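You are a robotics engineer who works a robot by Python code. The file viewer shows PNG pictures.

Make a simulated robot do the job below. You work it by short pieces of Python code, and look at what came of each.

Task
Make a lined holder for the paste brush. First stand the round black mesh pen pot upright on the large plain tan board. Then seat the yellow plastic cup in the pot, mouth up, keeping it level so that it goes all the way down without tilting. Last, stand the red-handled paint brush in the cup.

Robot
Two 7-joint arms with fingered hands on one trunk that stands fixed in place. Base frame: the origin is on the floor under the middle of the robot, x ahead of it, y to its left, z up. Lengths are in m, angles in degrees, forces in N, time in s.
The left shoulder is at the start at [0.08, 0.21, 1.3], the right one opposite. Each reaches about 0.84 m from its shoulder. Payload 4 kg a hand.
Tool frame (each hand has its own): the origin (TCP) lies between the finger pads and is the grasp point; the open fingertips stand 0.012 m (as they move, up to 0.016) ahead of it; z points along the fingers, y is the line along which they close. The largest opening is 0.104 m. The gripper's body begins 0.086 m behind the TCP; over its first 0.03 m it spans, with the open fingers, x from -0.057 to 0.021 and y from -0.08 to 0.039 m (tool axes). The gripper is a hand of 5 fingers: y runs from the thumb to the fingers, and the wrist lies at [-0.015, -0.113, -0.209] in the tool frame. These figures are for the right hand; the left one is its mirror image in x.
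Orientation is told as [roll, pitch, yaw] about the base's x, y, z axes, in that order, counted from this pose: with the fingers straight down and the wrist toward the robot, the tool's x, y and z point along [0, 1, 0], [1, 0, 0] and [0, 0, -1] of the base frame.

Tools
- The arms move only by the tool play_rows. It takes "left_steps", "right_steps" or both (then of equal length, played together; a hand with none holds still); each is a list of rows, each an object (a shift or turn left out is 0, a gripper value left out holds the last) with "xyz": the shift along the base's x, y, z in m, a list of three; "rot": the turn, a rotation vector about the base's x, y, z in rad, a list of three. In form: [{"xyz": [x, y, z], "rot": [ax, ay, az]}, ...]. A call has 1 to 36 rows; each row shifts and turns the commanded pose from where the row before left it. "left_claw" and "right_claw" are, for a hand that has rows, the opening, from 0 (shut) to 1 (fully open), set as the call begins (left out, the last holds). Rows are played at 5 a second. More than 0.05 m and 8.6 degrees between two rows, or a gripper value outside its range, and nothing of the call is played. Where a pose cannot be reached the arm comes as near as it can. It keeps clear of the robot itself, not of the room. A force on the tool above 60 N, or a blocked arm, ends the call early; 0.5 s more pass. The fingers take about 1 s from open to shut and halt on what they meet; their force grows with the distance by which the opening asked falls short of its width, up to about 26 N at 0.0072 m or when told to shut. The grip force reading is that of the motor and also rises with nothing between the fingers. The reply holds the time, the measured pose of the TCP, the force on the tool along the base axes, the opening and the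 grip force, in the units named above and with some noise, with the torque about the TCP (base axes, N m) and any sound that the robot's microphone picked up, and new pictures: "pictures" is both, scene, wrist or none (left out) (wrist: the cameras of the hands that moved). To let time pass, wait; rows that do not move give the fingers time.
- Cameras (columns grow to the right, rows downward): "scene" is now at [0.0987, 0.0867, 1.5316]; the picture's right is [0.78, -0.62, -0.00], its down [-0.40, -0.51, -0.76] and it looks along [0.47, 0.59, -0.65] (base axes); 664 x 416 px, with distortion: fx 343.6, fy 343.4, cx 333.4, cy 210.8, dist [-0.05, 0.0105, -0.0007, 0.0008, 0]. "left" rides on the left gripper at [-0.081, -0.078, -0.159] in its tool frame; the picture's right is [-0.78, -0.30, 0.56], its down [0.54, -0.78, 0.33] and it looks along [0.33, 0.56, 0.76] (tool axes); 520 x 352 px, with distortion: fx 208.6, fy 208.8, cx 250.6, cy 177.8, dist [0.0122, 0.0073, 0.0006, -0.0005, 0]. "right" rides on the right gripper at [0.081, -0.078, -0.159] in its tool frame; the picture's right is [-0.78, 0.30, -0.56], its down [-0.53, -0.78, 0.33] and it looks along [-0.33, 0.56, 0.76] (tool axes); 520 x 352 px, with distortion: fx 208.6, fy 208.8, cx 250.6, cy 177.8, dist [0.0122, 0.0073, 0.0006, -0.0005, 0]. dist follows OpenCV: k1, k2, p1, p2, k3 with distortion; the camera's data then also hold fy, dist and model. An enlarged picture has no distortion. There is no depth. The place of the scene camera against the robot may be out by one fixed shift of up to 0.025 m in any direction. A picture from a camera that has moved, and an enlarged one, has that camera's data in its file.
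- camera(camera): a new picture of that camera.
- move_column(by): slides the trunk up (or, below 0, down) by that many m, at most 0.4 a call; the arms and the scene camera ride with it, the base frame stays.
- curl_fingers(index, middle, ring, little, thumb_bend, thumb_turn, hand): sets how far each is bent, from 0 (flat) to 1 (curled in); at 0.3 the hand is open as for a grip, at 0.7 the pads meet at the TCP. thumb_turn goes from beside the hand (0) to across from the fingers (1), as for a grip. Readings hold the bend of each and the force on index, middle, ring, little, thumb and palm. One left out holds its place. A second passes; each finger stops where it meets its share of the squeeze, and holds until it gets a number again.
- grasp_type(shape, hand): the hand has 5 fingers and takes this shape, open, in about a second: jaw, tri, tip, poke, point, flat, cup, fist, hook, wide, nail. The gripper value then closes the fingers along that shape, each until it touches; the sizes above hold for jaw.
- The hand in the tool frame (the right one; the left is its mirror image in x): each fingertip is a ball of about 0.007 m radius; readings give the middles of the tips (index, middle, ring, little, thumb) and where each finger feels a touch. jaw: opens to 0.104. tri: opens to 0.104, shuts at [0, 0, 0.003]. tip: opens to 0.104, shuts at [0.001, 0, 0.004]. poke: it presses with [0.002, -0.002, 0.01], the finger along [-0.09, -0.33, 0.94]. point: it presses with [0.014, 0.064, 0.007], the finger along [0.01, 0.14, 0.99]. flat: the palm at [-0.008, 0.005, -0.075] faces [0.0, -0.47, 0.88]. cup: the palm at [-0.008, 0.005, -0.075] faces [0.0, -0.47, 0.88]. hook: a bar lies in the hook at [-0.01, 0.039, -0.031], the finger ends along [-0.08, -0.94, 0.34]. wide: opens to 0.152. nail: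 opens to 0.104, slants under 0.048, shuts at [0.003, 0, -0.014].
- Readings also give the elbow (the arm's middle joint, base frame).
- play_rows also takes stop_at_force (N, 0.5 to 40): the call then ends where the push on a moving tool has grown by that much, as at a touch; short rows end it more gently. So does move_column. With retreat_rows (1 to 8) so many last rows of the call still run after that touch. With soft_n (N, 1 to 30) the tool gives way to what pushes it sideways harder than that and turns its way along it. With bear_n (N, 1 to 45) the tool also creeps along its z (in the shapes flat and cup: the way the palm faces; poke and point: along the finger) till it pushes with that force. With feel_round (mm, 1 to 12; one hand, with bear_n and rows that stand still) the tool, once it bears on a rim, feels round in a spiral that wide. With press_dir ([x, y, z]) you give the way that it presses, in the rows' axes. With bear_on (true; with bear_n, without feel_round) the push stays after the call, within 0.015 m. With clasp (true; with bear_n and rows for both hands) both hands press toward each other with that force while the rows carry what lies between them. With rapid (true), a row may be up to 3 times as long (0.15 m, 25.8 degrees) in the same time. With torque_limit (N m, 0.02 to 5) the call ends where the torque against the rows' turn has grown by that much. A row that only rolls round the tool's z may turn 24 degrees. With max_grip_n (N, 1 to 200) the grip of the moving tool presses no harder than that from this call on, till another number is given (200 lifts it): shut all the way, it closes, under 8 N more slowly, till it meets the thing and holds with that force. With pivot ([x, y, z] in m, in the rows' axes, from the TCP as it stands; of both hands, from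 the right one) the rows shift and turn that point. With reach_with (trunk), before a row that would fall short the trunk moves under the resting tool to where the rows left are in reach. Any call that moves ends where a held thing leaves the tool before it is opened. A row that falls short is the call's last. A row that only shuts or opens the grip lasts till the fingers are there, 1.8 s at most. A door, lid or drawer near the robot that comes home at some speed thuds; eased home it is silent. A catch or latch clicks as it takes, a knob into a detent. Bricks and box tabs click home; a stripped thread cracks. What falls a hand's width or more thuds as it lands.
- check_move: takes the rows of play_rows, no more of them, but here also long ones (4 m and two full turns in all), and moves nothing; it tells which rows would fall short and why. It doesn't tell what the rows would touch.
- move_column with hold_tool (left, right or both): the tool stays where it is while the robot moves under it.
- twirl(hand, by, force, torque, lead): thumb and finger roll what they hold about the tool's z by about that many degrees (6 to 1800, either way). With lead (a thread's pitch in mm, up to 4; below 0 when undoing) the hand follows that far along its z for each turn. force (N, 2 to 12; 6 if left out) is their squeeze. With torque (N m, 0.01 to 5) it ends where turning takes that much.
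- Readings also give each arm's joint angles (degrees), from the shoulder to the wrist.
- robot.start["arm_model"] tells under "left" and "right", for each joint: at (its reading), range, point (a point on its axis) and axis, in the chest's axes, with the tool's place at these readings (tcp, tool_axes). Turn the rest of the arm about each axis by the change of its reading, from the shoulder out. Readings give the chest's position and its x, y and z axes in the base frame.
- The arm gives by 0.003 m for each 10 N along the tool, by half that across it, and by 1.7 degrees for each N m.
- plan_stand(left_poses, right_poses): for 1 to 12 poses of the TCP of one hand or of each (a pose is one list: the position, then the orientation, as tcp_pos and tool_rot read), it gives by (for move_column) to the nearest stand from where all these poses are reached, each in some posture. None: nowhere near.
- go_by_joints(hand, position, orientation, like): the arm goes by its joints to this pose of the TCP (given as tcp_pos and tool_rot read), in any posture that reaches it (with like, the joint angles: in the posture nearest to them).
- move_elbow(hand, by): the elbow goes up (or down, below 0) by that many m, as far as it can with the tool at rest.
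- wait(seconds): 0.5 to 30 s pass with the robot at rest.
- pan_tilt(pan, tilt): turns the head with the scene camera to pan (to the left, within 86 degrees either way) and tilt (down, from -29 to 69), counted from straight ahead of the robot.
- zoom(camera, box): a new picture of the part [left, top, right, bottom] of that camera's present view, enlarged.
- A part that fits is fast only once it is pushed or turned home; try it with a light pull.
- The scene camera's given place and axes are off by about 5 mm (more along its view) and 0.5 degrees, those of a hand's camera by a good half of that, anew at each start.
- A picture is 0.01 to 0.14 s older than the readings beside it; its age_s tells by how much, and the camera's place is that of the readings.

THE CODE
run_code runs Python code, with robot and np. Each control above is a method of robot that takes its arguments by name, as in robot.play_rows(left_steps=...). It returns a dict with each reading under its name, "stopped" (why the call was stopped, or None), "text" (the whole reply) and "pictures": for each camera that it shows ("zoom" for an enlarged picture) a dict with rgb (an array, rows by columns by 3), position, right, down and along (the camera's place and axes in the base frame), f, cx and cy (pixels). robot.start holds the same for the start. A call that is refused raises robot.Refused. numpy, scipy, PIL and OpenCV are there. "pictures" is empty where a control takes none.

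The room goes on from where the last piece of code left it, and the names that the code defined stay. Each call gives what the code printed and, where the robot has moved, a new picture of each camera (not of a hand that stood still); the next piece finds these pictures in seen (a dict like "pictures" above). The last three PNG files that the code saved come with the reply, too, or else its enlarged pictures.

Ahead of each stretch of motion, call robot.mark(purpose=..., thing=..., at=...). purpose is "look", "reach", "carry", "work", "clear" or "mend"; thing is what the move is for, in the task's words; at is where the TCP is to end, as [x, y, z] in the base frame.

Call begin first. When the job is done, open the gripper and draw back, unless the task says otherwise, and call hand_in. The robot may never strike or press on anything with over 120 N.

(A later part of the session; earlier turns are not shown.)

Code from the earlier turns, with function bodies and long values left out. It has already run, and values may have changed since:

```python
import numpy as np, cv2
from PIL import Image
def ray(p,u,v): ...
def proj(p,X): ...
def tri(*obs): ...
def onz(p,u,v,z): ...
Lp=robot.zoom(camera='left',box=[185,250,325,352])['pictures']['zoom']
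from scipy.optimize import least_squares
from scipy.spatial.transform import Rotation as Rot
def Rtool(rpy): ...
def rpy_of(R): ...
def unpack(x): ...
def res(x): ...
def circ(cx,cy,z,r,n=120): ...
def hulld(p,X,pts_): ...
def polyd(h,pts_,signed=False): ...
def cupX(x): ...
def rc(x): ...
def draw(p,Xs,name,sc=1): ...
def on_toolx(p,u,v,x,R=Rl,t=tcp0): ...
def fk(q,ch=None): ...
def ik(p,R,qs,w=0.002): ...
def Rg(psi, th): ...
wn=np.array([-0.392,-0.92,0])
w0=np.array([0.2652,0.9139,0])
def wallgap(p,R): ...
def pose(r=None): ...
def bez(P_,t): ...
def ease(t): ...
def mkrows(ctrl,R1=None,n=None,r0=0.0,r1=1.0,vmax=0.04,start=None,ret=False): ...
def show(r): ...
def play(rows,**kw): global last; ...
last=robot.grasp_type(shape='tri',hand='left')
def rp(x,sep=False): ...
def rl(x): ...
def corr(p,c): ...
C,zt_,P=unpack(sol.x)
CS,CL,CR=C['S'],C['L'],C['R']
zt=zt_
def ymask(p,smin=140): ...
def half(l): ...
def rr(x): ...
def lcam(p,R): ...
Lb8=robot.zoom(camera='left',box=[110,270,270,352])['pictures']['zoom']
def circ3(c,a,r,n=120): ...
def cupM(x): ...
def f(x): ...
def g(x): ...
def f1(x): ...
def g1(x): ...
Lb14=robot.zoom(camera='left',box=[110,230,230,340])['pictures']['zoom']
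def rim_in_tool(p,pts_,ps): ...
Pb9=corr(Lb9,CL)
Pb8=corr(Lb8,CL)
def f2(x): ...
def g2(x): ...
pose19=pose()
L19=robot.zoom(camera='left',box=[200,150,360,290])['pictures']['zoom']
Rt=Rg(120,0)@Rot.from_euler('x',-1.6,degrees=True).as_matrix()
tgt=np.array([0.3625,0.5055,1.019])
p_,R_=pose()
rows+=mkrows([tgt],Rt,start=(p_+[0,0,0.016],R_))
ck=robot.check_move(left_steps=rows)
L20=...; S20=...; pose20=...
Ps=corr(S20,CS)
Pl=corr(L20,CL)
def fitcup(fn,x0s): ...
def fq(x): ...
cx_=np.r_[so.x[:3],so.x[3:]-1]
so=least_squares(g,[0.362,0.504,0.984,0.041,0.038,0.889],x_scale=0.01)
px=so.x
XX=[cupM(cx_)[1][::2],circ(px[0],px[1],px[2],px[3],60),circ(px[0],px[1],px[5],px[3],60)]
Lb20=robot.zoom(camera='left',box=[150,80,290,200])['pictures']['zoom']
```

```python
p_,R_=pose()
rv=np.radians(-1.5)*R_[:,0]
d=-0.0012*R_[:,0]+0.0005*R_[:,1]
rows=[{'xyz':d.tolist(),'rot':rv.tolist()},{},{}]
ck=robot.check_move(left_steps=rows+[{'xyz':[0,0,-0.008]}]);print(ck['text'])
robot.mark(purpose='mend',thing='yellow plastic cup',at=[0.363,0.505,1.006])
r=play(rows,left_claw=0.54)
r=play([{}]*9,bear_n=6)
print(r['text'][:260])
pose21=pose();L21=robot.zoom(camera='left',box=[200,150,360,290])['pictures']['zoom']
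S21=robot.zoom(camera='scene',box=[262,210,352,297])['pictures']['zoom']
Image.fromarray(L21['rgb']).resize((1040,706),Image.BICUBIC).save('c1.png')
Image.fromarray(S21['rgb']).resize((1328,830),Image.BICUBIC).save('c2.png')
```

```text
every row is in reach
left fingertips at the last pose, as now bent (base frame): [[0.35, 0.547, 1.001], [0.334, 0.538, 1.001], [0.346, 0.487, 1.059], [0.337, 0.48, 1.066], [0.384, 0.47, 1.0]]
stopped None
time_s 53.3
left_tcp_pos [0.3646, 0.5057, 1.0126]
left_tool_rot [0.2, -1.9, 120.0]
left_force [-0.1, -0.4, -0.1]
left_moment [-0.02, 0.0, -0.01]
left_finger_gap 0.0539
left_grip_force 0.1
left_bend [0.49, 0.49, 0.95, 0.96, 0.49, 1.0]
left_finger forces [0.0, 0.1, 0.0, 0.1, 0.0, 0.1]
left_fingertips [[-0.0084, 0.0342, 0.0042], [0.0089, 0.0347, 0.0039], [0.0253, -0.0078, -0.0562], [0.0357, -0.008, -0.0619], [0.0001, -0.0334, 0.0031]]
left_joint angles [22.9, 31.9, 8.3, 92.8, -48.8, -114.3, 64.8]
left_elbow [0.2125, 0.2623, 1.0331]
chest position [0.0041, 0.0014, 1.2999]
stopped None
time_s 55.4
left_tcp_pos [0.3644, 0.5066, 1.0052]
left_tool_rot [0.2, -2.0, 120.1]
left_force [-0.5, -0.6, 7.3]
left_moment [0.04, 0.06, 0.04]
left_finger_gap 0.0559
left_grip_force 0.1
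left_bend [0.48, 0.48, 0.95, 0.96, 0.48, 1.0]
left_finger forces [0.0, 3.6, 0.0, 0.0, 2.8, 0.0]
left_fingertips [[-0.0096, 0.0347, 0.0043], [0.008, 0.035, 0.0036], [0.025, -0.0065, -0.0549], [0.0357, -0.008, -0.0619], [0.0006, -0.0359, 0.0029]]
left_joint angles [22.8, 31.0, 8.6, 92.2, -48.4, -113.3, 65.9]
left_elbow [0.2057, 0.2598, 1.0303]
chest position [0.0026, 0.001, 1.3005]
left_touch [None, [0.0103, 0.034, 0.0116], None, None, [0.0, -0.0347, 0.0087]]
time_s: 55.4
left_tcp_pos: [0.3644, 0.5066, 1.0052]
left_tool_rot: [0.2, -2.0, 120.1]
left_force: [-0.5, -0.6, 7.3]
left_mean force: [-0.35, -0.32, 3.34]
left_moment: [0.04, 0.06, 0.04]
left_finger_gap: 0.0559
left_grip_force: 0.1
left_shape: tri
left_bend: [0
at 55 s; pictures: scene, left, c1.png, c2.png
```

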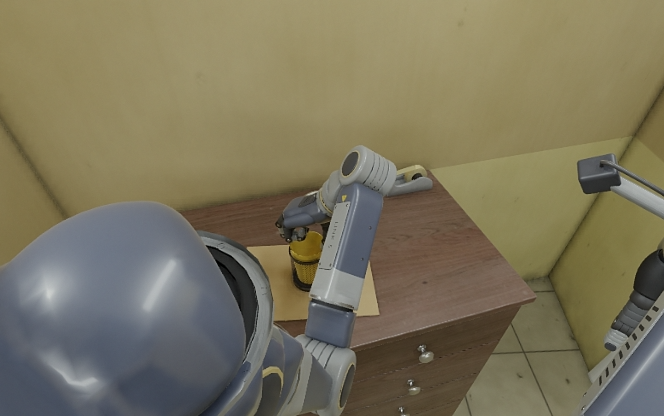

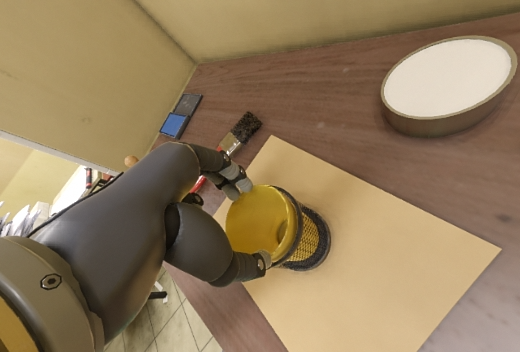

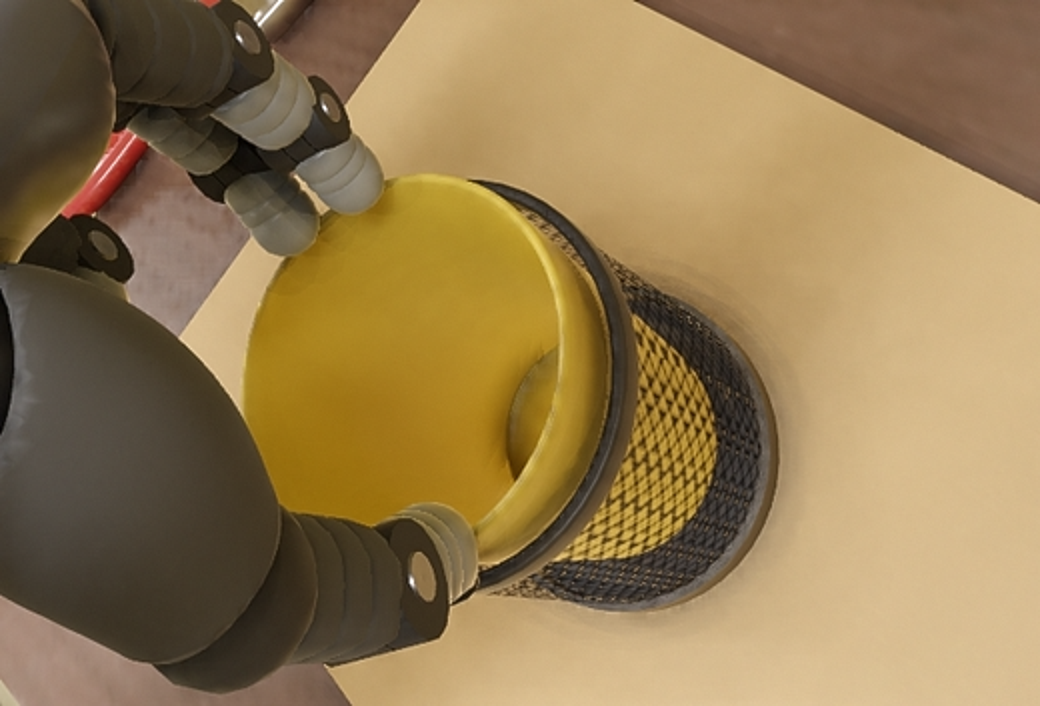

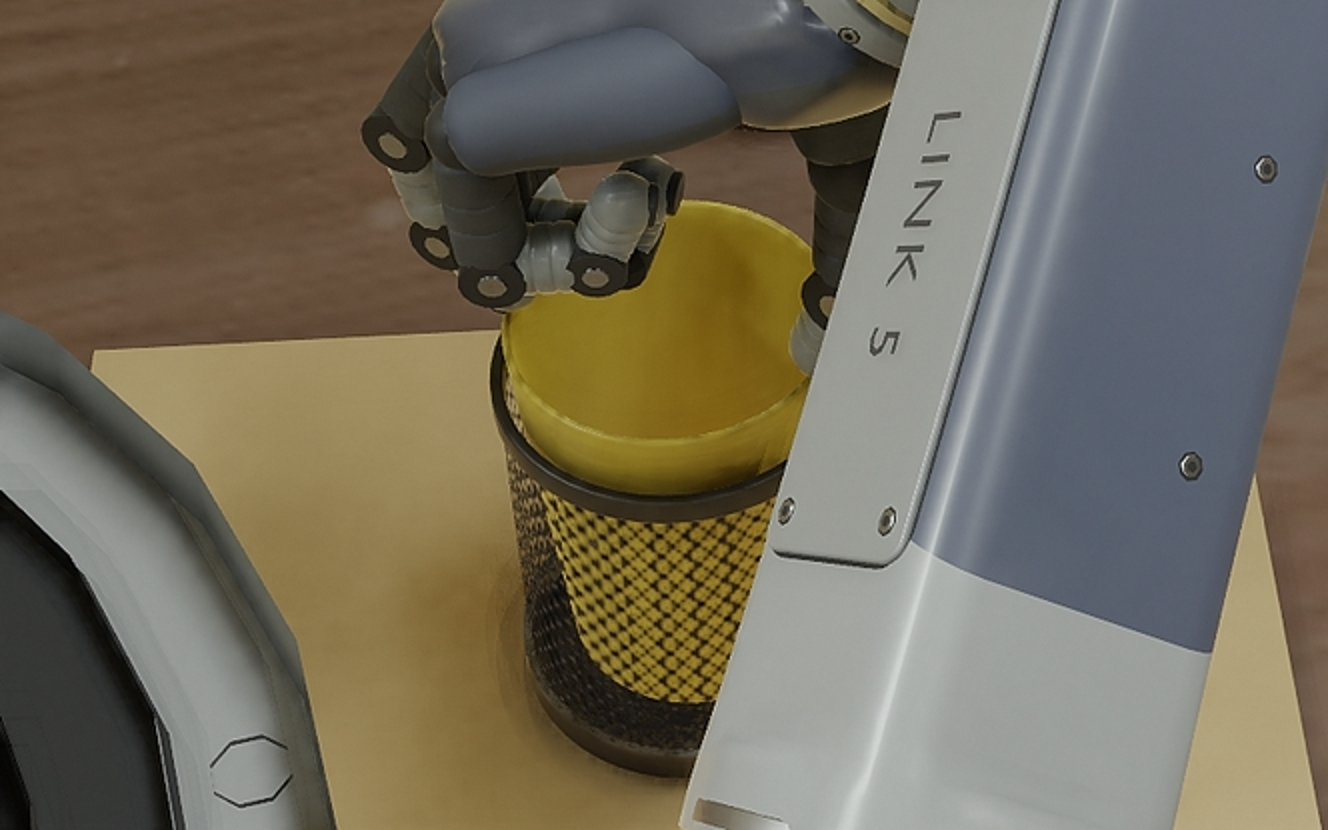

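```python
V21=dict(seen)
Ps=corr(S21,CS);Pl=corr(L21,CL)
rimL=half([(244,390),(252,330),(275,275),(390,180),(430,173),(480,183),(525,217),(556,272),(570,340),(563,405),(540,468),(500,520)])
silL=half([(650,328),(692,372),(718,440),(708,490),(676,535),(625,558),(570,561)])
rimS=half([(502,330),(690,200),(740,208),(785,228),(808,248),(525,397),(580,432),(650,442),(720,434),(775,408),(800,388)])
silS=half([(545,505),(565,585),(585,650),(620,685),(670,702),(705,702)])
ptL=half([(472,179),(522,191),(566,220)])
ptLi=half([(520,208),(565,248),(597,305),(610,372),(600,445),(568,508),(525,551),(485,568)])
pbL=half([(779,455),(770,517),(738,570),(686,602),(765,390)])
ptS=half([(499,338),(490,382)]);ptSi=half([(504,400),(531,448),(581,480),(665,496),(735,486),(775,466)]);pbS=half([(524,652),(546,714),(596,756),(665,777)])
def fs(x):
    T,A=cupM(np.r_[x[:3],x[3:]-1]);return np.r_[polyd(proj(Ps,T),rimS),hulld(Ps,A,silS)]
def fl(x): return f2(np.r_[x[:3],x[3:]-1])
def gs(x):
    T=circ(x[0],x[1],x[2]-0.001,0.0409);Ti=circ(x[0],x[1],x[2],0.0377);B=circ(x[0],x[1],x[2]-0.0942,0.0409)
    return np.r_[polyd(proj(Ps,T),ptS),polyd(proj(Ps,Ti),ptSi),polyd(proj(Ps,B),pbS)]
X0=[[0.362,0.505,0.997,1+a,1+b] for a,b in((0,0),(-.02,.02),(.02,-.02))]
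o=fitcup(fl,X0);print('left cup',o.x[:3],np.degrees(o.x[3:]-1),np.std(o.fun));cl=o.x
o=least_squares(g2,[0.362,0.505,0.984],x_scale=0.01);print('left pot',o.x,np.std(o.fun),cl[:3]-o.x)
o=fitcup(fs,X0);print('scene cup',o.x[:3],np.degrees(o.x[3:]-1),np.std(o.fun));cs_=o.x
o=least_squares(gs,[0.362,0.505,0.984],x_scale=0.01);print('scene pot',o.x,np.std(o.fun),cs_[:3]-o.x)
# brush
Pb=corr(Lb20,CL)
for n_,(u,v),z_ in[('tip far',(680,168),.012),('tip near top',(763,238),.012),('fer/br far',(575,292),.013),('fer/br glint',(634,357),.015),('fer/h far',(509,368),.013),('glint end',(565,433),.015)]:
    print(n_,onz(Pb,*half([(u,v)])[0],zt+z_))
print('ferrule corner',tri((Pb9,224,189),(Pb8,329,169.5),(Pb,254,184)))
print('ferrule corner2',tri((Pb9,216,109),(Pb,287,146)))
Pp0=corr(Lp,CL)
print('ferrule near/bristle',tri((Pp0,373,294),(Pb,*half([(655,372)])[0])))
print('tip near',tri((Pp0,303,241),(Pb,*half([(768,245)])[0])))
print('tip far',tri((Pp0,275,318),(Pb,*half([(680,168)])[0])))
```

```text
left cup [0.3642 0.5057 0.9972] [-0.8255  0.212 ] 0.6485528099133796
left pot [0.3646 0.5049 0.9843] 1.0626386674841781 [-0.0005  0.0008  0.0129]
scene cup [0.3621 0.5082 0.9976] [-0.5393  1.3415] 0.6439426969867834
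scene pot [0.3622 0.5075 0.9827] 0.4137401157987215 [-0.0001  0.0007  0.0149]
tip far [0.2382 0.7476 0.8943]
tip near top [0.2776 0.7084 0.8943]
fer/br far [0.1999 0.7063 0.8953]
fer/br glint [0.2343 0.6724 0.8973]
fer/h far [0.1742 0.6808 0.8953]
glint end [0.2096 0.6485 0.8973]
ferrule corner (array([0.1706, 0.6832, 0.8932]), [0.0008, 0.0001, 0.0009])
ferrule corner2 (array([0.1948, 0.7103, 0.8917]), [0.0011, 0.0011])
ferrule near/bristle (array([0.2316, 0.6767, 0.8829]), [0.0017, 0.0017])
tip near (array([0.2717, 0.716 , 0.883 ]), [0.0013, 0.0013])
tip far (array([0.2373, 0.7489, 0.8933]), [0.0002, 0.0002])
at 55 s; pictures: none, as the robot has not moved
```

```python
bdir=np.array([np.cos(np.radians(46.8)),np.sin(np.radians(46.8)),0]);btip=np.array([0.256,0.731,zt+0.008])
gb=btip-0.148*bdir;gb[2]=zt+0.0125
Rb=Rg(136.8,0)
holder=np.array([0.3635,0.506])
q=np.array(last['left_joint angles'])
qg,e=ik(gb,Rb,q);print('grasp',np.round(qg),round(e,2),fk(qg)[2][3])
for psi in(0,15,30,45,60,75):
    R=Rg(psi,90);qq=qg.copy();worst=0
    rv=Rot.from_matrix(R@Rb.T).as_rotvec()
    for t in np.linspace(0,1,12)[1:]:
        p=bez([gb,gb+[0,0,0.25],np.r_[holder,1.19],np.r_[holder,1.17]],t)
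        qq,e=ik(p,Rot.from_rotvec(rv*t).as_matrix()@Rb,qq,w=0.005);worst=max(worst,e)
    q2,e2=ik(np.r_[holder,1.05],R,qq,w=0.005)
    print(psi,'turn',round(np.degrees(np.linalg.norm(rv))),np.round(qq),round(worst,2),'| low',np.round(q2),round(e2,2),'elbow',fk(q2)[2][3],'wrist',fk(q2)[2][5])
p_,R_=pose()
preb=gb+[0,0,0.05]
rows,ps=mkrows([p_+[0,0,0.07],preb+[0.02,-0.01,0.11],preb],Rb,r0=0.15,r1=0.9,ret=True)
for p,R in ps: print(p,np.linalg.norm(p[:2]-holder).round(3))
ck=robot.check_move(left_steps=rows+[{'xyz':[0,0,-0.05]}]);print(ck['text'])
```

```text
grasp [ 47.  19.  24.  87. -41. -87.  62.] 0.0 [0.1404 0.2621 1.0109]
0 turn 150 [ 30.  -6.  -3. 129. -42. -41. -56.] 0.01 | low [ 29. -17.  -1. 112. -80. -26. -12.] 0.03 elbow [-0.0134  0.1595  1.0192] wrist [0.25   0.2968 1.0654]
15 turn 140 [ 29.   4. -14. 120. -66. -60. -40.] 0.0 | low [ 28.  -7. -11. 105. -85. -51. -10.] 0.01 elbow [0.0269 0.1859 1.0056] wrist [0.3081 0.2745 1.0651]
30 turn 130 [ 27.  15. -18. 109. -77. -79. -33.] 0.0 | low [ 28.   5. -18.  94. -86. -73.  -9.] 0.0 elbow [0.0806 0.2174 1.0001] wrist [0.3698 0.2681 1.0651]
45 turn 121 [ 25.  26. -19.  95. -83. -94. -29.] 0.0 | low [ 26.  17. -19.  81. -85. -91.  -7.] 0.0 elbow [0.1377 0.2456 1.0079] wrist [0.4312 0.2778 1.0651]
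60 turn 113 [  24.   36.  -17.   80.  -86. -106.  -25.] 0.0 | low [  23.   28.  -16.   66.  -83. -105.   -4.] 0.0 elbow [0.1923 0.2636 1.0272] wrist [0.4879 0.3031 1.0651]
75 turn 105 [  14.   45.    4.   63.  -99. -109.  -19.] 0.0 | low [  13.   40.    7.   48.  -93. -110.    2.] 0.0 elbow [0.251  0.2473 1.0566] wrist [0.5362 0.3422 1.0651]
[0.3644 0.5066 1.0052] 0.001
[0.362 0.508 1.018] 0.002
[0.3491 0.5152 1.0335] 0.017
[0.3259 0.5282 1.0432] 0.044
[0.2971 0.5443 1.0459] 0.077
[0.2659 0.5618 1.0423] 0.112
[0.2347 0.5792 1.0328] 0.148
[0.2061 0.5951 1.0178] 0.181
[0.1826 0.608  0.9984] 0.208
[0.1664 0.6169 0.9769] 0.226
[0.1578 0.6215 0.9575] 0.236
[0.1547 0.6231 0.9448] 0.239
every row is in reach
left fingertips at the last pose, as now bent (base frame): [[0.134, 0.654, 0.888], [0.122, 0.641, 0.888], [0.141, 0.6, 0.948], [0.134, 0.592, 0.955], [0.18, 0.598, 0.89]]
at 55 s; pictures: scene
```

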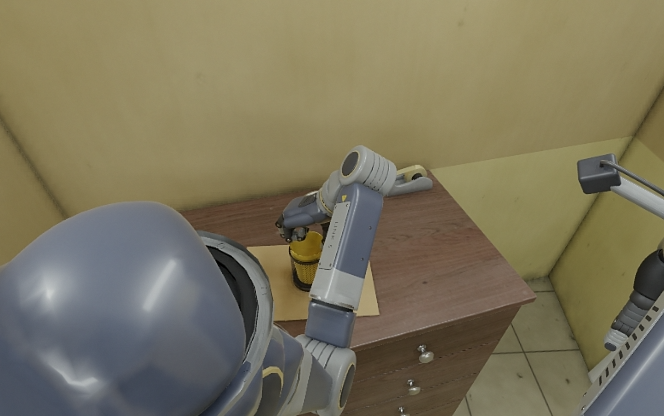

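```python
rows[0]['xyz'][2]+=0.002
robot.mark(purpose='reach',thing='red-handled paint brush',at=gb.tolist())
r=play(rows)
pose22=pose();L22=robot.zoom(camera='left',box=[200,110,440,330])['pictures']['zoom']
S22=robot.zoom(camera='scene',box=[262,210,352,297])['pictures']['zoom']
Image.fromarray(L22['rgb']).resize((1040,706),Image.BICUBIC).save('c1.png')
Image.fromarray(S22['rgb']).resize((1328,830),Image.BICUBIC).save('c2.png')
```

```text
stopped None
time_s 58.0
left_tcp_pos [0.1522, 0.6238, 0.9452]
left_tool_rot [0.1, 0.4, 136.7]
left_force [-0.5, 0.6, 0.5]
left_moment [-0.01, 0.0, -0.02]
left_finger_gap 0.0562
left_grip_force 0.1
left_bend [0.48, 0.49, 0.95, 0.96, 0.48, 1.0]
left_finger forces [0.0, 0.0, 0.0, 0.0, 0.0, 0.1]
left_fingertips [[-0.0096, 0.0347, 0.0043], [0.0084, 0.0354, 0.0034], [0.025, -0.0065, -0.0549], [0.0357, -0.008, -0.0619], [0.0006, -0.0359, 0.0029]]
left_joint angles [33.7, 26.4, 43.2, 93.5, -48.6, -89.4, 49.7]
left_elbow [0.1881, 0.2665, 1.0231]
chest position [0.003, 0.0032, 1.2992]
at 58 s; pictures: scene, left, c1.png, c2.png
```

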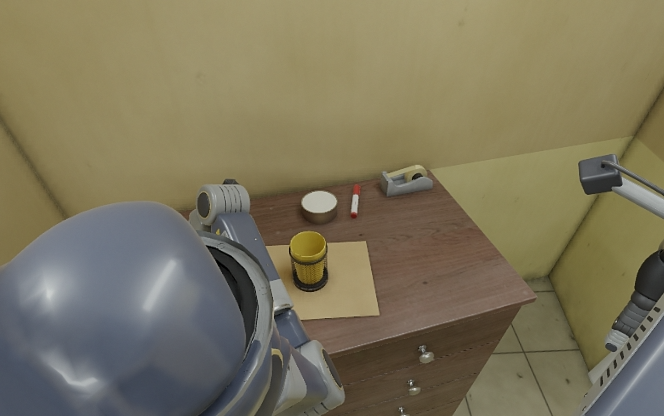

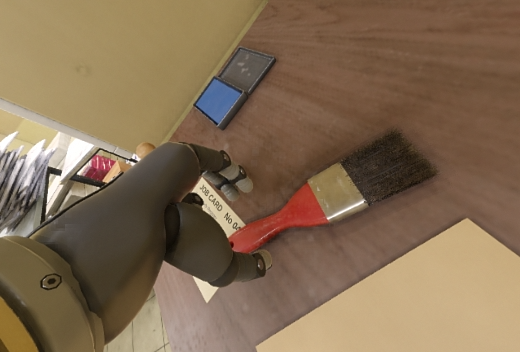

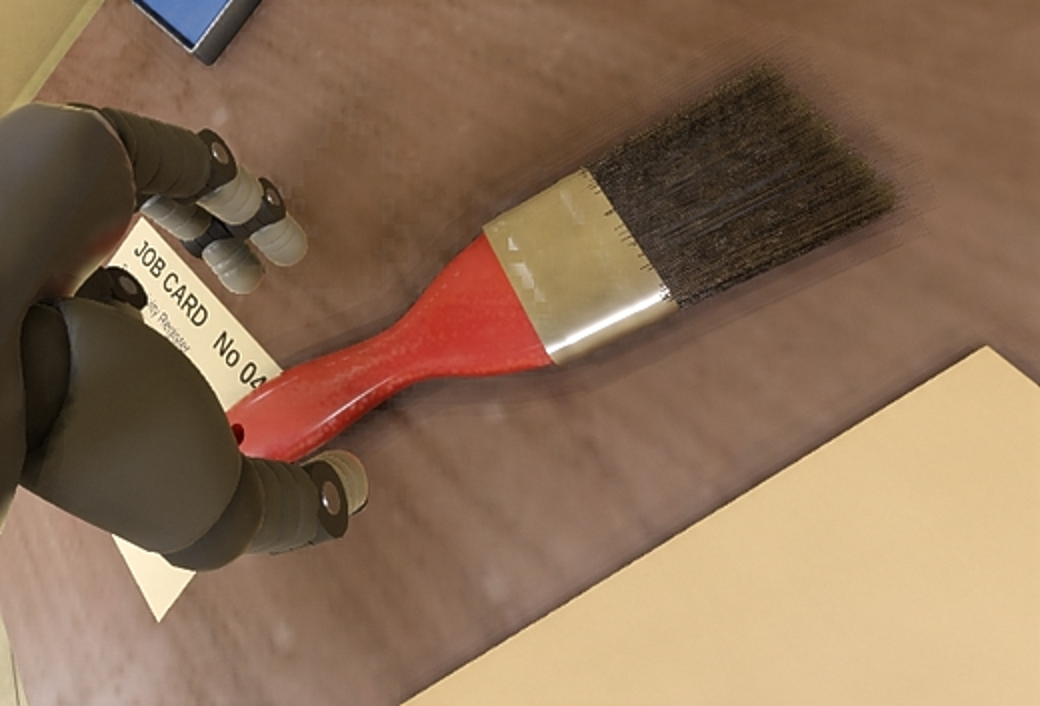

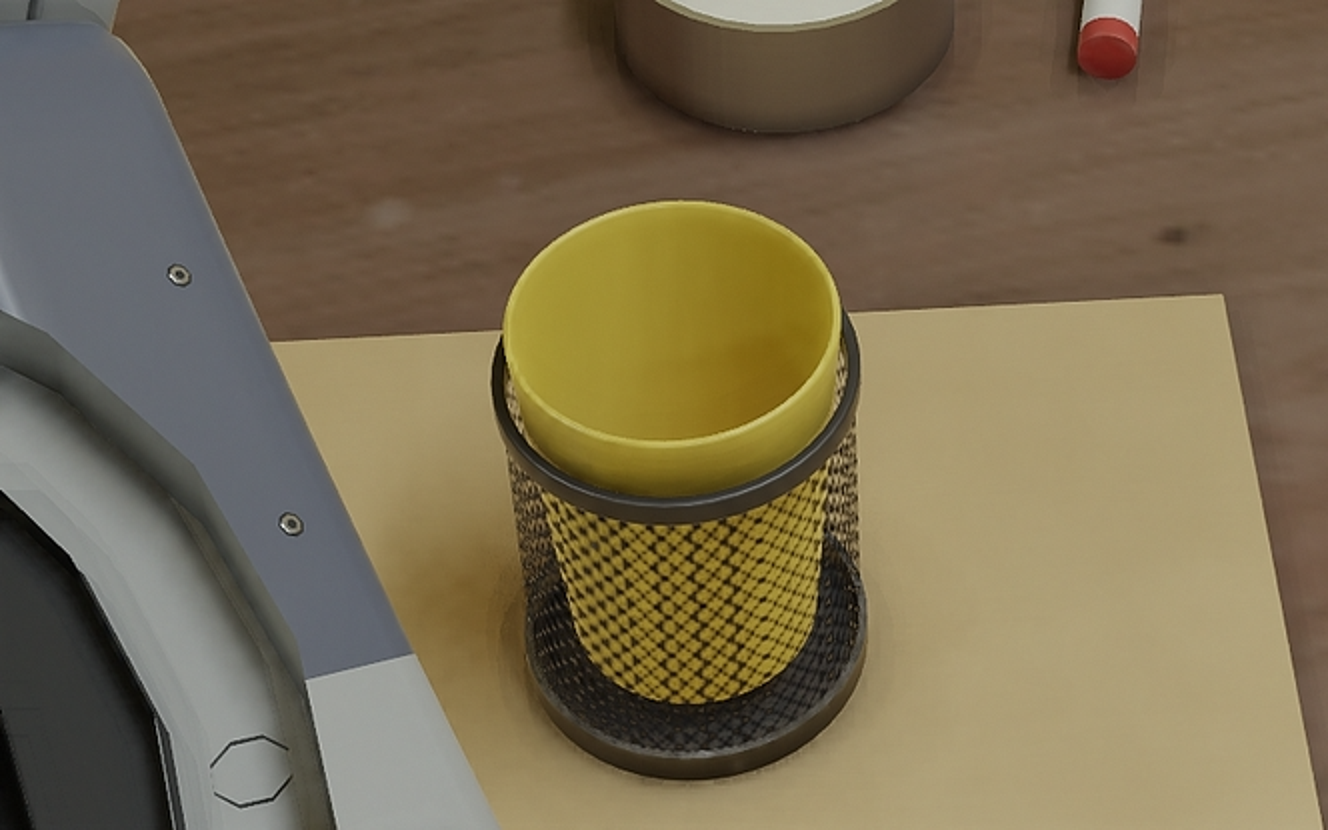

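```python
V22=dict(seen)
Pl=corr(L22,CL)
nb=np.array([-bdir[1],bdir[0],0])
ss=np.arange(-0.02,0.24,0.00025);tt=np.arange(-0.05,0.05,0.00025)
SS,TT=np.meshgrid(ss,tt)
def rect(p,z):
    X=btip[None]-SS.reshape(-1,1)*bdir+TT.reshape(-1,1)*nb;X[:,2]=z
    uv=proj(p,X).reshape(*SS.shape,2).astype(np.float32)
    im=cv2.remap(np.ascontiguousarray(p['rgb']),uv[...,0],uv[...,1],cv2.INTER_CUBIC)
    for s_ in np.arange(0,0.24,0.02):
        x=int((s_+0.02)/0.00025);cv2.line(im,(x,0),(x,15),(0,255,255),1);cv2.putText(im,'%d'%round(s_*1000),(x+2,28),0,0.45,(0,255,255),1)
    for t_ in np.arange(-0.04,0.05,0.01):
        y=int(round((t_+0.05)/0.00025));cv2.line(im,(0,y),(1040 if abs(t_)<1e-6 else 15,y),(0,255,255),1)
    return im
im=np.vstack([rect(Pl,zt+0.008),rect(corr(Lb8,CL),zt+0.008)])
Image.fromarray(im).save('c1.png')
print('hole',tri((Pl,*half([(236,434)])[0]),(corr(Lb14,CL),250,133)))
print('ferrule corner',tri((Pl,*half([(483,227)])[0]),(Pb9,224,189),(Pb8,329,169.5)))
print('BL',onz(Pl,*half([(987,346)])[0],zt+0.003),P['BL'])
Ps=corr(S22,CS)
rimS=half([(502,330),(516,282),(555,238),(615,208),(680,200),(740,208),(795,235),(830,275),(841,320),(825,372),(785,412),(725,438),(660,445),(590,435),(530,400)])
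silS=half([(545,505),(565,585),(585,650),(620,687),(685,704),(750,692),(800,655),(818,600),(826,500)])
ptS=half([(499,340),(491,385),(848,315),(860,365)]);ptSi=half([(504,400),(531,448),(581,481),(670,498),(740,486),(805,442),(843,385)]);pbS=half([(525,652),(547,715),(597,757),(680,778),(760,768),(830,720),(868,630)])
o=fitcup(fs,X0);print('scene cup',o.x[:3],np.degrees(o.x[3:]-1),np.std(o.fun));cs_=o.x
o=least_squares(gs,[0.362,0.505,0.984],x_scale=0.01);print('scene pot',o.x,np.std(o.fun),cs_[:3]-o.x)
```

```text
hole (array([0.1057, 0.584 , 0.8943]), [0.0002, 0.0002])
ferrule corner (array([0.1706, 0.6837, 0.8933]), [0.0007, 0.0005, 0.0005])
BL [0.2951 0.6849 0.8853] [0.2933 0.6852 0.8852]
scene cup [0.3607 0.5046 1.0013] [ 0.126  -0.0976] 0.8563545512679596
scene pot [0.3618 0.507  0.9836] 0.6791943165525636 [-0.001  -0.0024  0.0177]
at 58 s; pictures: c1.png
```

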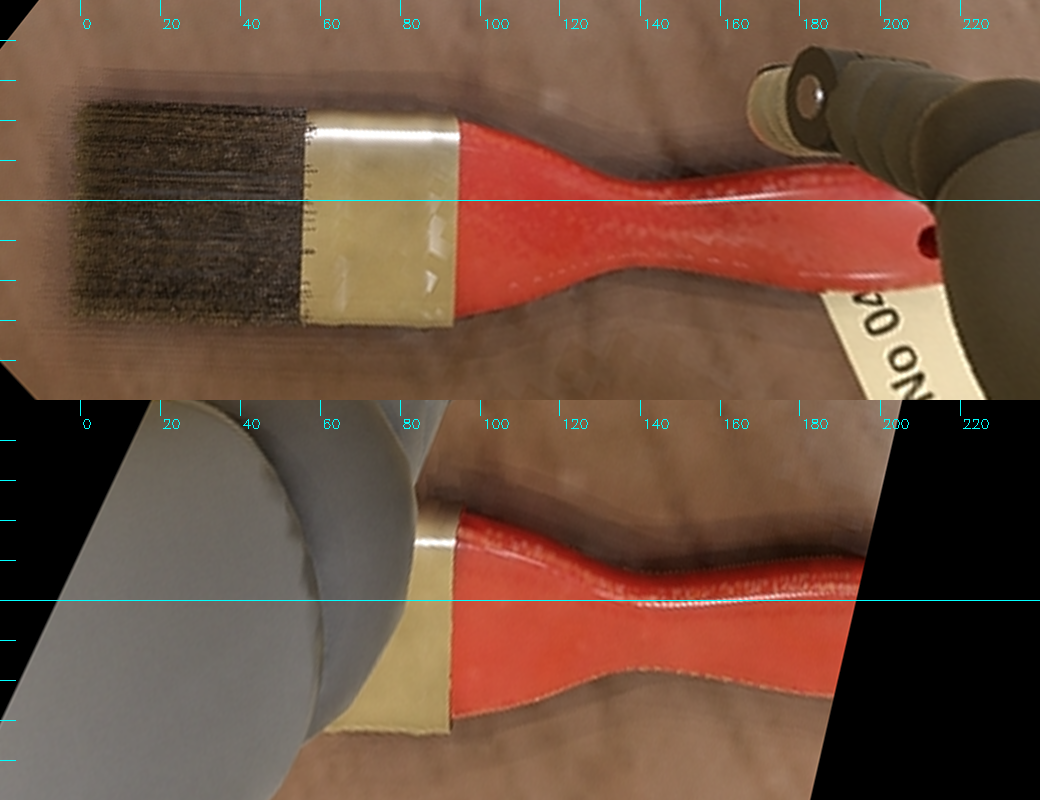

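```python
gb=btip-0.143*bdir+0.0055*nb;gb[2]=0.8935
Rb=Rg(135.6,0)
robot.mark(purpose='reach',thing='red-handled paint brush',at=gb.tolist())
r=play(mkrows([gb+[0,0,0.03],gb+[0,0,0.008]],Rb,n=4),left_claw=0.42)
p_,R_=pose();d=gb-p_;print(d)
r=play([{'xyz':[d[0]*0.7,d[1]*0.7,-0.003]}]+[{'xyz':[0,0,-0.002]}]*4,stop_at_force=2.0)
pose23=pose();L23=robot.zoom(camera='left',box=[200,130,380,300])['pictures']['zoom']
Image.fromarray(L23['rgb']).resize((1040,706),Image.BICUBIC).save('c1.png')
```

```text
stopped None
time_s 59.3
left_tcp_pos [0.1565, 0.6287, 0.8999]
left_tool_rot [0.3, 0.0, 135.7]
left_force [-0.5, -0.5, -1.0]
left_moment [0.03, -0.01, 0.01]
left_finger_gap 0.043
left_grip_force 0.0
left_bend [0.53, 0.53, 0.95, 0.96, 0.54, 1.0]
left_finger forces [0.0, 0.1, 0.1, 0.0, 0.0, 0.0]
left_fingertips [[-0.0089, 0.029, 0.004], [0.0098, 0.0288, 0.0047], [0.025, -0.0065, -0.0549], [0.0372, -0.0081, -0.0625], [-0.0005, -0.0291, 0.0028]]
left_joint angles [33.4, 23.2, 43.8, 87.6, -47.0, -83.0, 54.8]
left_elbow [0.1777, 0.2545, 1.0194]
chest position [0.0031, 0.0032, 1.2992]
[-0.0024  0.0018 -0.0064]
stopped stopped in row 5 (left hand): the force on the tool changed by as much as was asked; the commanded pose now lies on the row's line, as far along as the tool got
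time_s 61.0
left_tcp_pos [0.154, 0.6313, 0.8909]
left_tool_rot [0.4, 0.0, 135.6]
left_force [1.6, -0.3, -0.2]
left_moment [0.01, -0.03, 0.02]
left_finger_gap 0.044
left_grip_force 0.0
left_bend [0.53, 0.53, 0.95, 0.96, 0.53, 1.0]
left_finger forces [0.0, 0.0, 0.1, 0.1, 0.0, 0.0]
left_fingertips [[-0.0089, 0.029, 0.004], [0.0098, 0.0288, 0.0047], [0.025, -0.0065, -0.0549], [0.0372, -0.0081, -0.0625], [0.0003, -0.0298, 0.0029]]
left_joint angles [33.7, 22.8, 44.0, 86.3, -46.7, -81.7, 55.5]
left_elbow [0.1744, 0.2552, 1.0185]
chest position [0.003, 0.0032, 1.2992]
at 61 s; pictures: scene, left, c1.png
```

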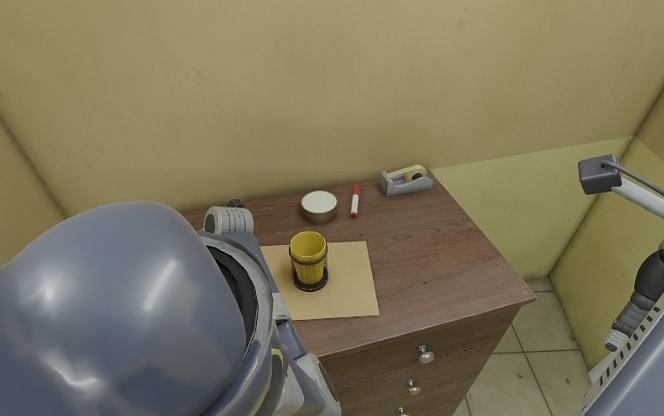

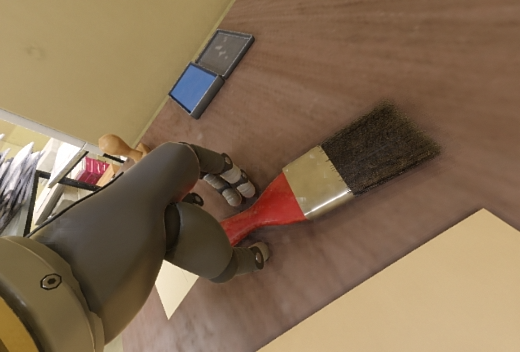

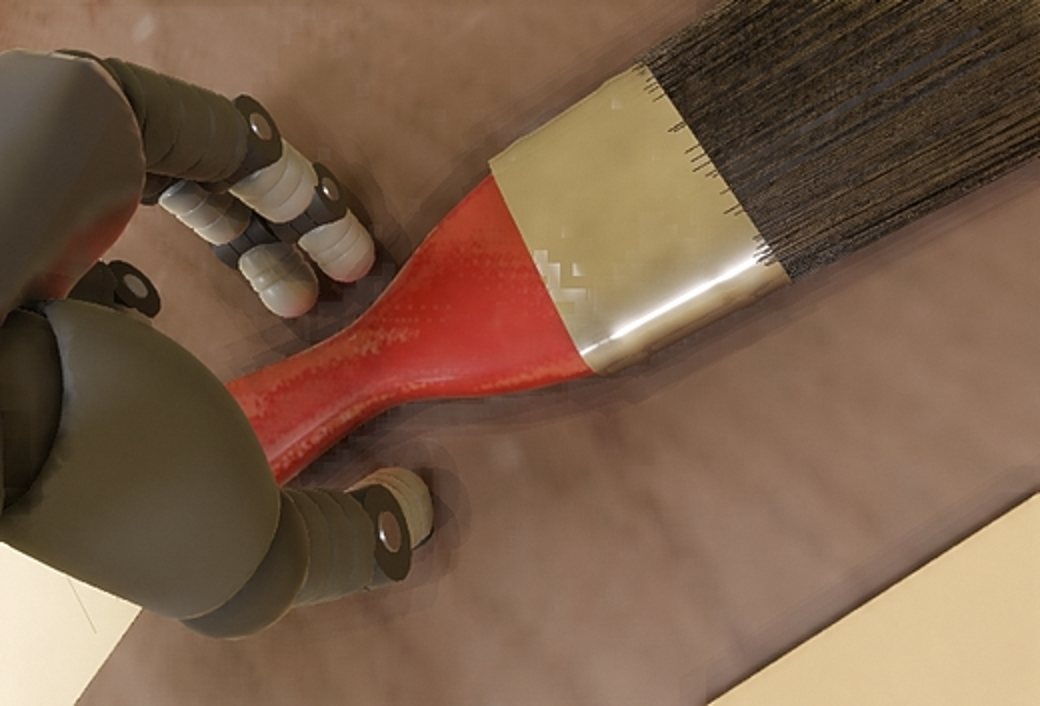

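```python
r=play([{'xyz':[0,0,0.0005]},{},{},{},{},{},{}],left_claw=0.0,max_grip_n=15)
pose24=pose();L24=robot.zoom(camera='left',box=[200,90,460,300])['pictures']['zoom']
Image.fromarray(L24['rgb']).resize((1040,706),Image.BICUBIC).save('c1.png')
```

```text
stopped None
time_s 63.4
left_tcp_pos [0.1537, 0.6308, 0.8909]
left_tool_rot [0.4, 0.0, 135.6]
left_force [0.4, 1.1, 0.5]
left_moment [-0.03, 0.01, -0.04]
left_finger_gap 0.0174
left_grip_force 15.4
left_bend [0.65, 0.64, 1.0, 1.0, 0.63, 1.0]
left_finger forces [7.1, 6.6, 0.0, 0.0, 14.4, 0.0]
left_fingertips [[-0.0078, 0.0142, 0.0043], [0.009, 0.0154, 0.0042], [0.0251, -0.0067, -0.0627], [0.0357, -0.0065, -0.0689], [0.0006, -0.0165, 0.0033]]
left_joint angles [33.6, 22.7, 44.0, 86.5, -46.6, -81.7, 55.5]
left_elbow [0.173, 0.2536, 1.0184]
chest position [0.003, 0.0032, 1.2992]
left_touch [[-0.0095, 0.0106, 0.004], [0.0097, 0.0103, 0.0028], None, None, [0.0005, -0.0115, 0.0036]]
at 63 s; pictures: scene, left, c1.png
```

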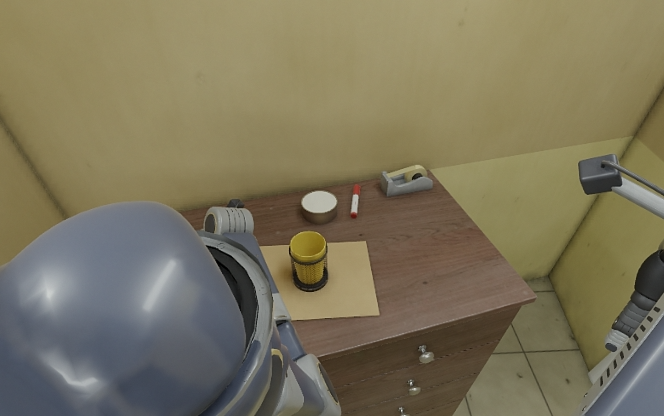

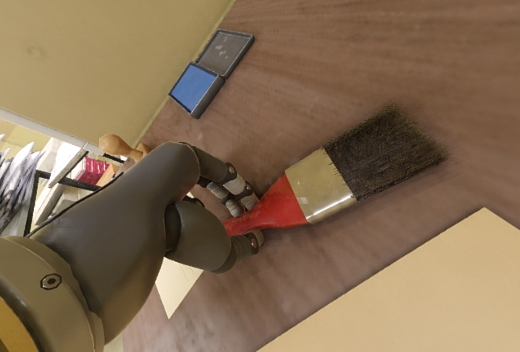

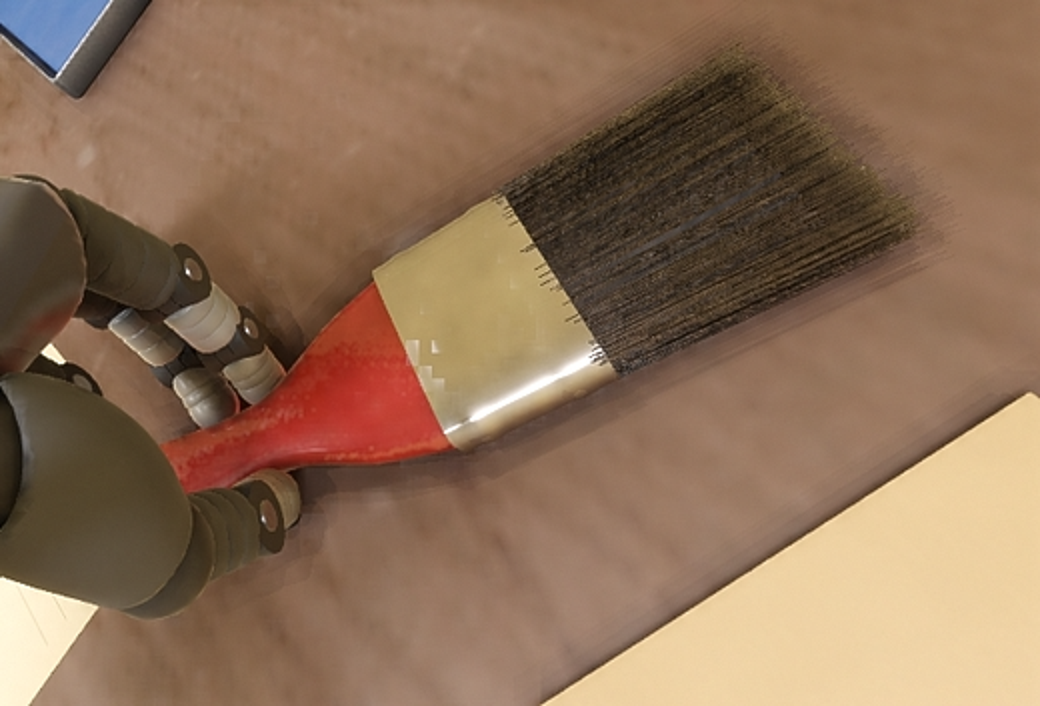

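```python
p_,R_=pose()
holder=np.array([0.363,0.506])
Rv=Rg(35,90)
abv=np.r_[holder,1.166]-0.003*Rv[:,2]+0.003*Rv[:,1]*0
rows,ps=mkrows([p_+[0,0,0.22],np.r_[0.55*holder+0.45*p_[:2],1.215],abv],Rv,n=24,r0=0.12,r1=0.97,ret=True)
BP=np.array([[-.143,.027,.003],[-.143,-.027,.003],[.08,0,.003],[-.081,-.078,-.159]])
qq=np.array(last['left_joint angles'])
for p,R in ps:
    X=p+BP@R.T;qq,e=ik(p,R,qq,w=0.005)
    print(p.round(3),'tip z',X[:2,2].min().round(3),'tip-holder',np.linalg.norm(X[:2,:2]-holder,axis=1).min().round(3),'cam',X[3].round(3),'wall',((X-w0)@wn).min().round(3),np.round(qq),round(e,2))
ck=robot.check_move(left_steps=rows+[{'xyz':[0,0,-0.04]}]*3);print(ck['text'],len(rows))
```

```text
[0.154 0.631 0.891] tip z 0.887 tip-holder 0.227 cam [0.267 0.635 1.049] wall 0.161 [ 34.  23.  44.  85. -47. -81.  56.] 0.0
[0.154 0.631 0.897] tip z 0.893 tip-holder 0.227 cam [0.267 0.635 1.056] wall 0.161 [ 34.  24.  44.  86. -47. -82.  55.] 0.0
[0.154 0.631 0.906] tip z 0.902 tip-holder 0.227 cam [0.267 0.635 1.065] wall 0.161 [ 34.  24.  44.  87. -47. -83.  54.] 0.0
[0.154 0.63  0.917] tip z 0.913 tip-holder 0.226 cam [0.267 0.635 1.076] wall 0.161 [ 34.  25.  43.  88. -48. -85.  53.] 0.0
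[0.155 0.63  0.931] tip z 0.924 tip-holder 0.223 cam [0.272 0.631 1.086] wall 0.162 [ 34.  26.  42.  90. -49. -86.  51.] 0.0
[0.156 0.629 0.946] tip z 0.934 tip-holder 0.217 cam [0.28  0.626 1.096] wall 0.163 [ 34.  26.  41.  91. -51. -87.  48.] 0.0
[0.158 0.628 0.963] tip z 0.944 tip-holder 0.209 cam [0.29  0.619 1.106] wall 0.165 [ 33.  27.  39.  92. -54. -88.  45.] 0.0
[0.161 0.627 0.981] tip z 0.954 tip-holder 0.2 cam [0.301 0.61  1.115] wall 0.168 [ 33.  28.  37.  94. -57. -89.  41.] 0.0
[0.164 0.624 1.   ] tip z 0.964 tip-holder 0.19 cam [0.313 0.598 1.123] wall 0.172 [ 32.  28.  35.  95. -60. -90.  37.] 0.0
[0.169 0.622 1.02 ] tip z 0.973 tip-holder 0.178 cam [0.326 0.584 1.13 ] wall 0.177 [ 31.  28.  32.  96. -63. -91.  33.] 0.0
[0.175 0.618 1.04 ] tip z 0.982 tip-holder 0.164 cam [0.338 0.569 1.135] wall 0.184 [ 30.  28.  30.  98. -66. -91.  28.] 0.0
[0.183 0.614 1.06 ] tip z 0.991 tip-holder 0.151 cam [0.35  0.551 1.139] wall 0.191 [ 29.  28.  27.  99. -69. -91.  23.] 0.0
[0.192 0.608 1.08 ] tip z 0.999 tip-holder 0.136 cam [0.36  0.532 1.141] wall 0.2 [ 27.  28.  24. 100. -72. -91.  18.] 0.0
[0.202 0.602 1.1  ] tip z 1.006 tip-holder 0.121 cam [0.369 0.512 1.142] wall 0.21 [ 26.  27.  22. 102. -75. -90.  12.] 0.0
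[0.214 0.595 1.118] tip z 1.013 tip-holder 0.107 cam [0.377 0.491 1.142] wall 0.221 [ 24.  27.  19. 103. -77. -89.   7.] 0.0
[0.227 0.587 1.134] tip z 1.019 tip-holder 0.093 cam [0.383 0.47  1.141] wall 0.232 [ 23.  26.  16. 104. -79. -88.   1.] 0.0
[0.242 0.578 1.148] tip z 1.025 tip-holder 0.079 cam [0.387 0.449 1.138] wall 0.243 [ 21.  25.  14. 105. -81. -87.  -4.] 0.0
[0.257 0.569 1.159] tip z 1.029 tip-holder 0.067 cam [0.39  0.428 1.134] wall 0.254 [ 19.  24.  12. 105. -82. -86.  -9.] 0.0
[0.273 0.559 1.168] tip z 1.032 tip-holder 0.056 cam [0.392 0.409 1.129] wall 0.265 [ 17.  24.  10. 106. -83. -85. -14.] 0.0
[0.289 0.549 1.174] tip z 1.034 tip-holder 0.047 cam [0.392 0.392 1.124] wall 0.275 [ 16.  23.   8. 106. -84. -84. -18.] 0.0
[0.305 0.54  1.177] tip z 1.034 tip-holder 0.04 cam [0.392 0.377 1.117] wall 0.285 [ 14.  21.   6. 106. -84. -83. -22.] 0.0
[0.319 0.531 1.178] tip z 1.034 tip-holder 0.035 cam [0.391 0.363 1.111] wall 0.293 [ 13.  20.   5. 106. -84. -82. -25.] 0.0
[0.332 0.523 1.177] tip z 1.032 tip-holder 0.032 cam [0.39  0.352 1.104] wall 0.3 [ 12.  19.   4. 106. -84. -81. -28.] 0.0
[0.343 0.517 1.174] tip z 1.03 tip-holder 0.031 cam [0.389 0.344 1.098] wall 0.305 [ 11.  18.   3. 105. -84. -80. -30.] 0.0
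[0.353 0.511 1.171] tip z 1.028 tip-holder 0.028 cam [0.388 0.337 1.092] wall 0.31 [ 11.  18.   2. 105. -83. -79. -31.] 0.0
[0.36  0.507 1.168] tip z 1.025 tip-holder 0.026 cam [0.388 0.332 1.088] wall 0.313 [ 10.  17.   1. 105. -83. -79. -32.] 0.0
[0.365 0.504 1.166] tip z 1.023 tip-holder 0.027 cam [0.392 0.329 1.085] wall 0.314 [ 10.  18.   1. 104. -84. -79. -32.] 0.0
every row is in reach
left fingertips at the last pose, as now bent (base frame): [[0.374, 0.515, 1.039], [0.375, 0.516, 1.056], [0.395, 0.448, 1.073], [0.398, 0.444, 1.084], [0.349, 0.497, 1.048]] 26
at 63 s; pictures: scene
```

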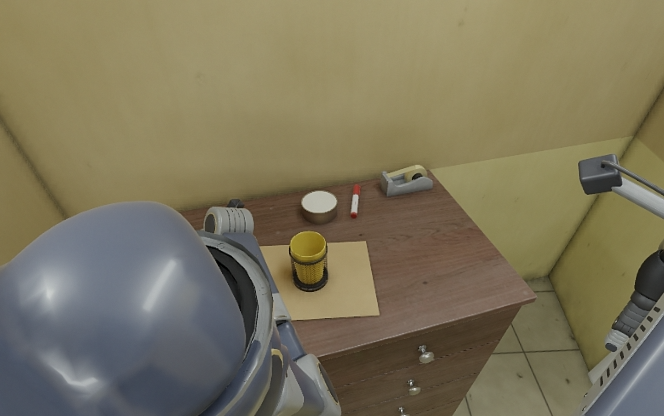

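```python
robot.mark(purpose='carry',thing='red-handled paint brush',at=[abv[0],abv[1],1.046])
r=play(rows)
pose25=pose();L25=robot.zoom(camera='left',box=[250,30,520,260])['pictures']['zoom']
S25=robot.zoom(camera='scene',box=[255,150,365,300])['pictures']['zoom']
Image.fromarray(L25['rgb']).resize((1040,706),Image.BICUBIC).save('c1.png')
Image.fromarray(S25['rgb']).resize((1328,830),Image.BICUBIC).save('c2.png')
```

```text
stopped None
time_s 69.0
left_tcp_pos [0.3651, 0.5041, 1.1688]
left_tool_rot [89.4, 0.1, 35.1]
left_force [0.1, 0.6, -0.6]
left_moment [0.01, 0.0, -0.01]
left_finger_gap 0.0177
left_grip_force 14.7
left_bend [0.65, 0.65, 1.0, 1.0, 0.63, 1.0]
left_finger forces [6.9, 6.7, 0.1, 0.0, 14.3, 0.0]
left_fingertips [[-0.0078, 0.0142, 0.0043], [0.0081, 0.0153, 0.0038], [0.0255, -0.0039, -0.0657], [0.037, -0.0047, -0.0708], [-0.0009, -0.0176, 0.0029]]
left_joint angles [10.1, 18.0, 0.3, 104.6, -83.0, -79.9, -32.8]
left_elbow [0.1518, 0.2241, 1.011]
chest position [0.0032, 0.0022, 1.3007]
left_touch [[-0.0095, 0.0091, 0.0047], [0.0089, 0.0101, 0.0029], None, None, [0.0002, -0.0132, 0.0029]]
at 69 s; pictures: scene, left, c1.png, c2.png
```

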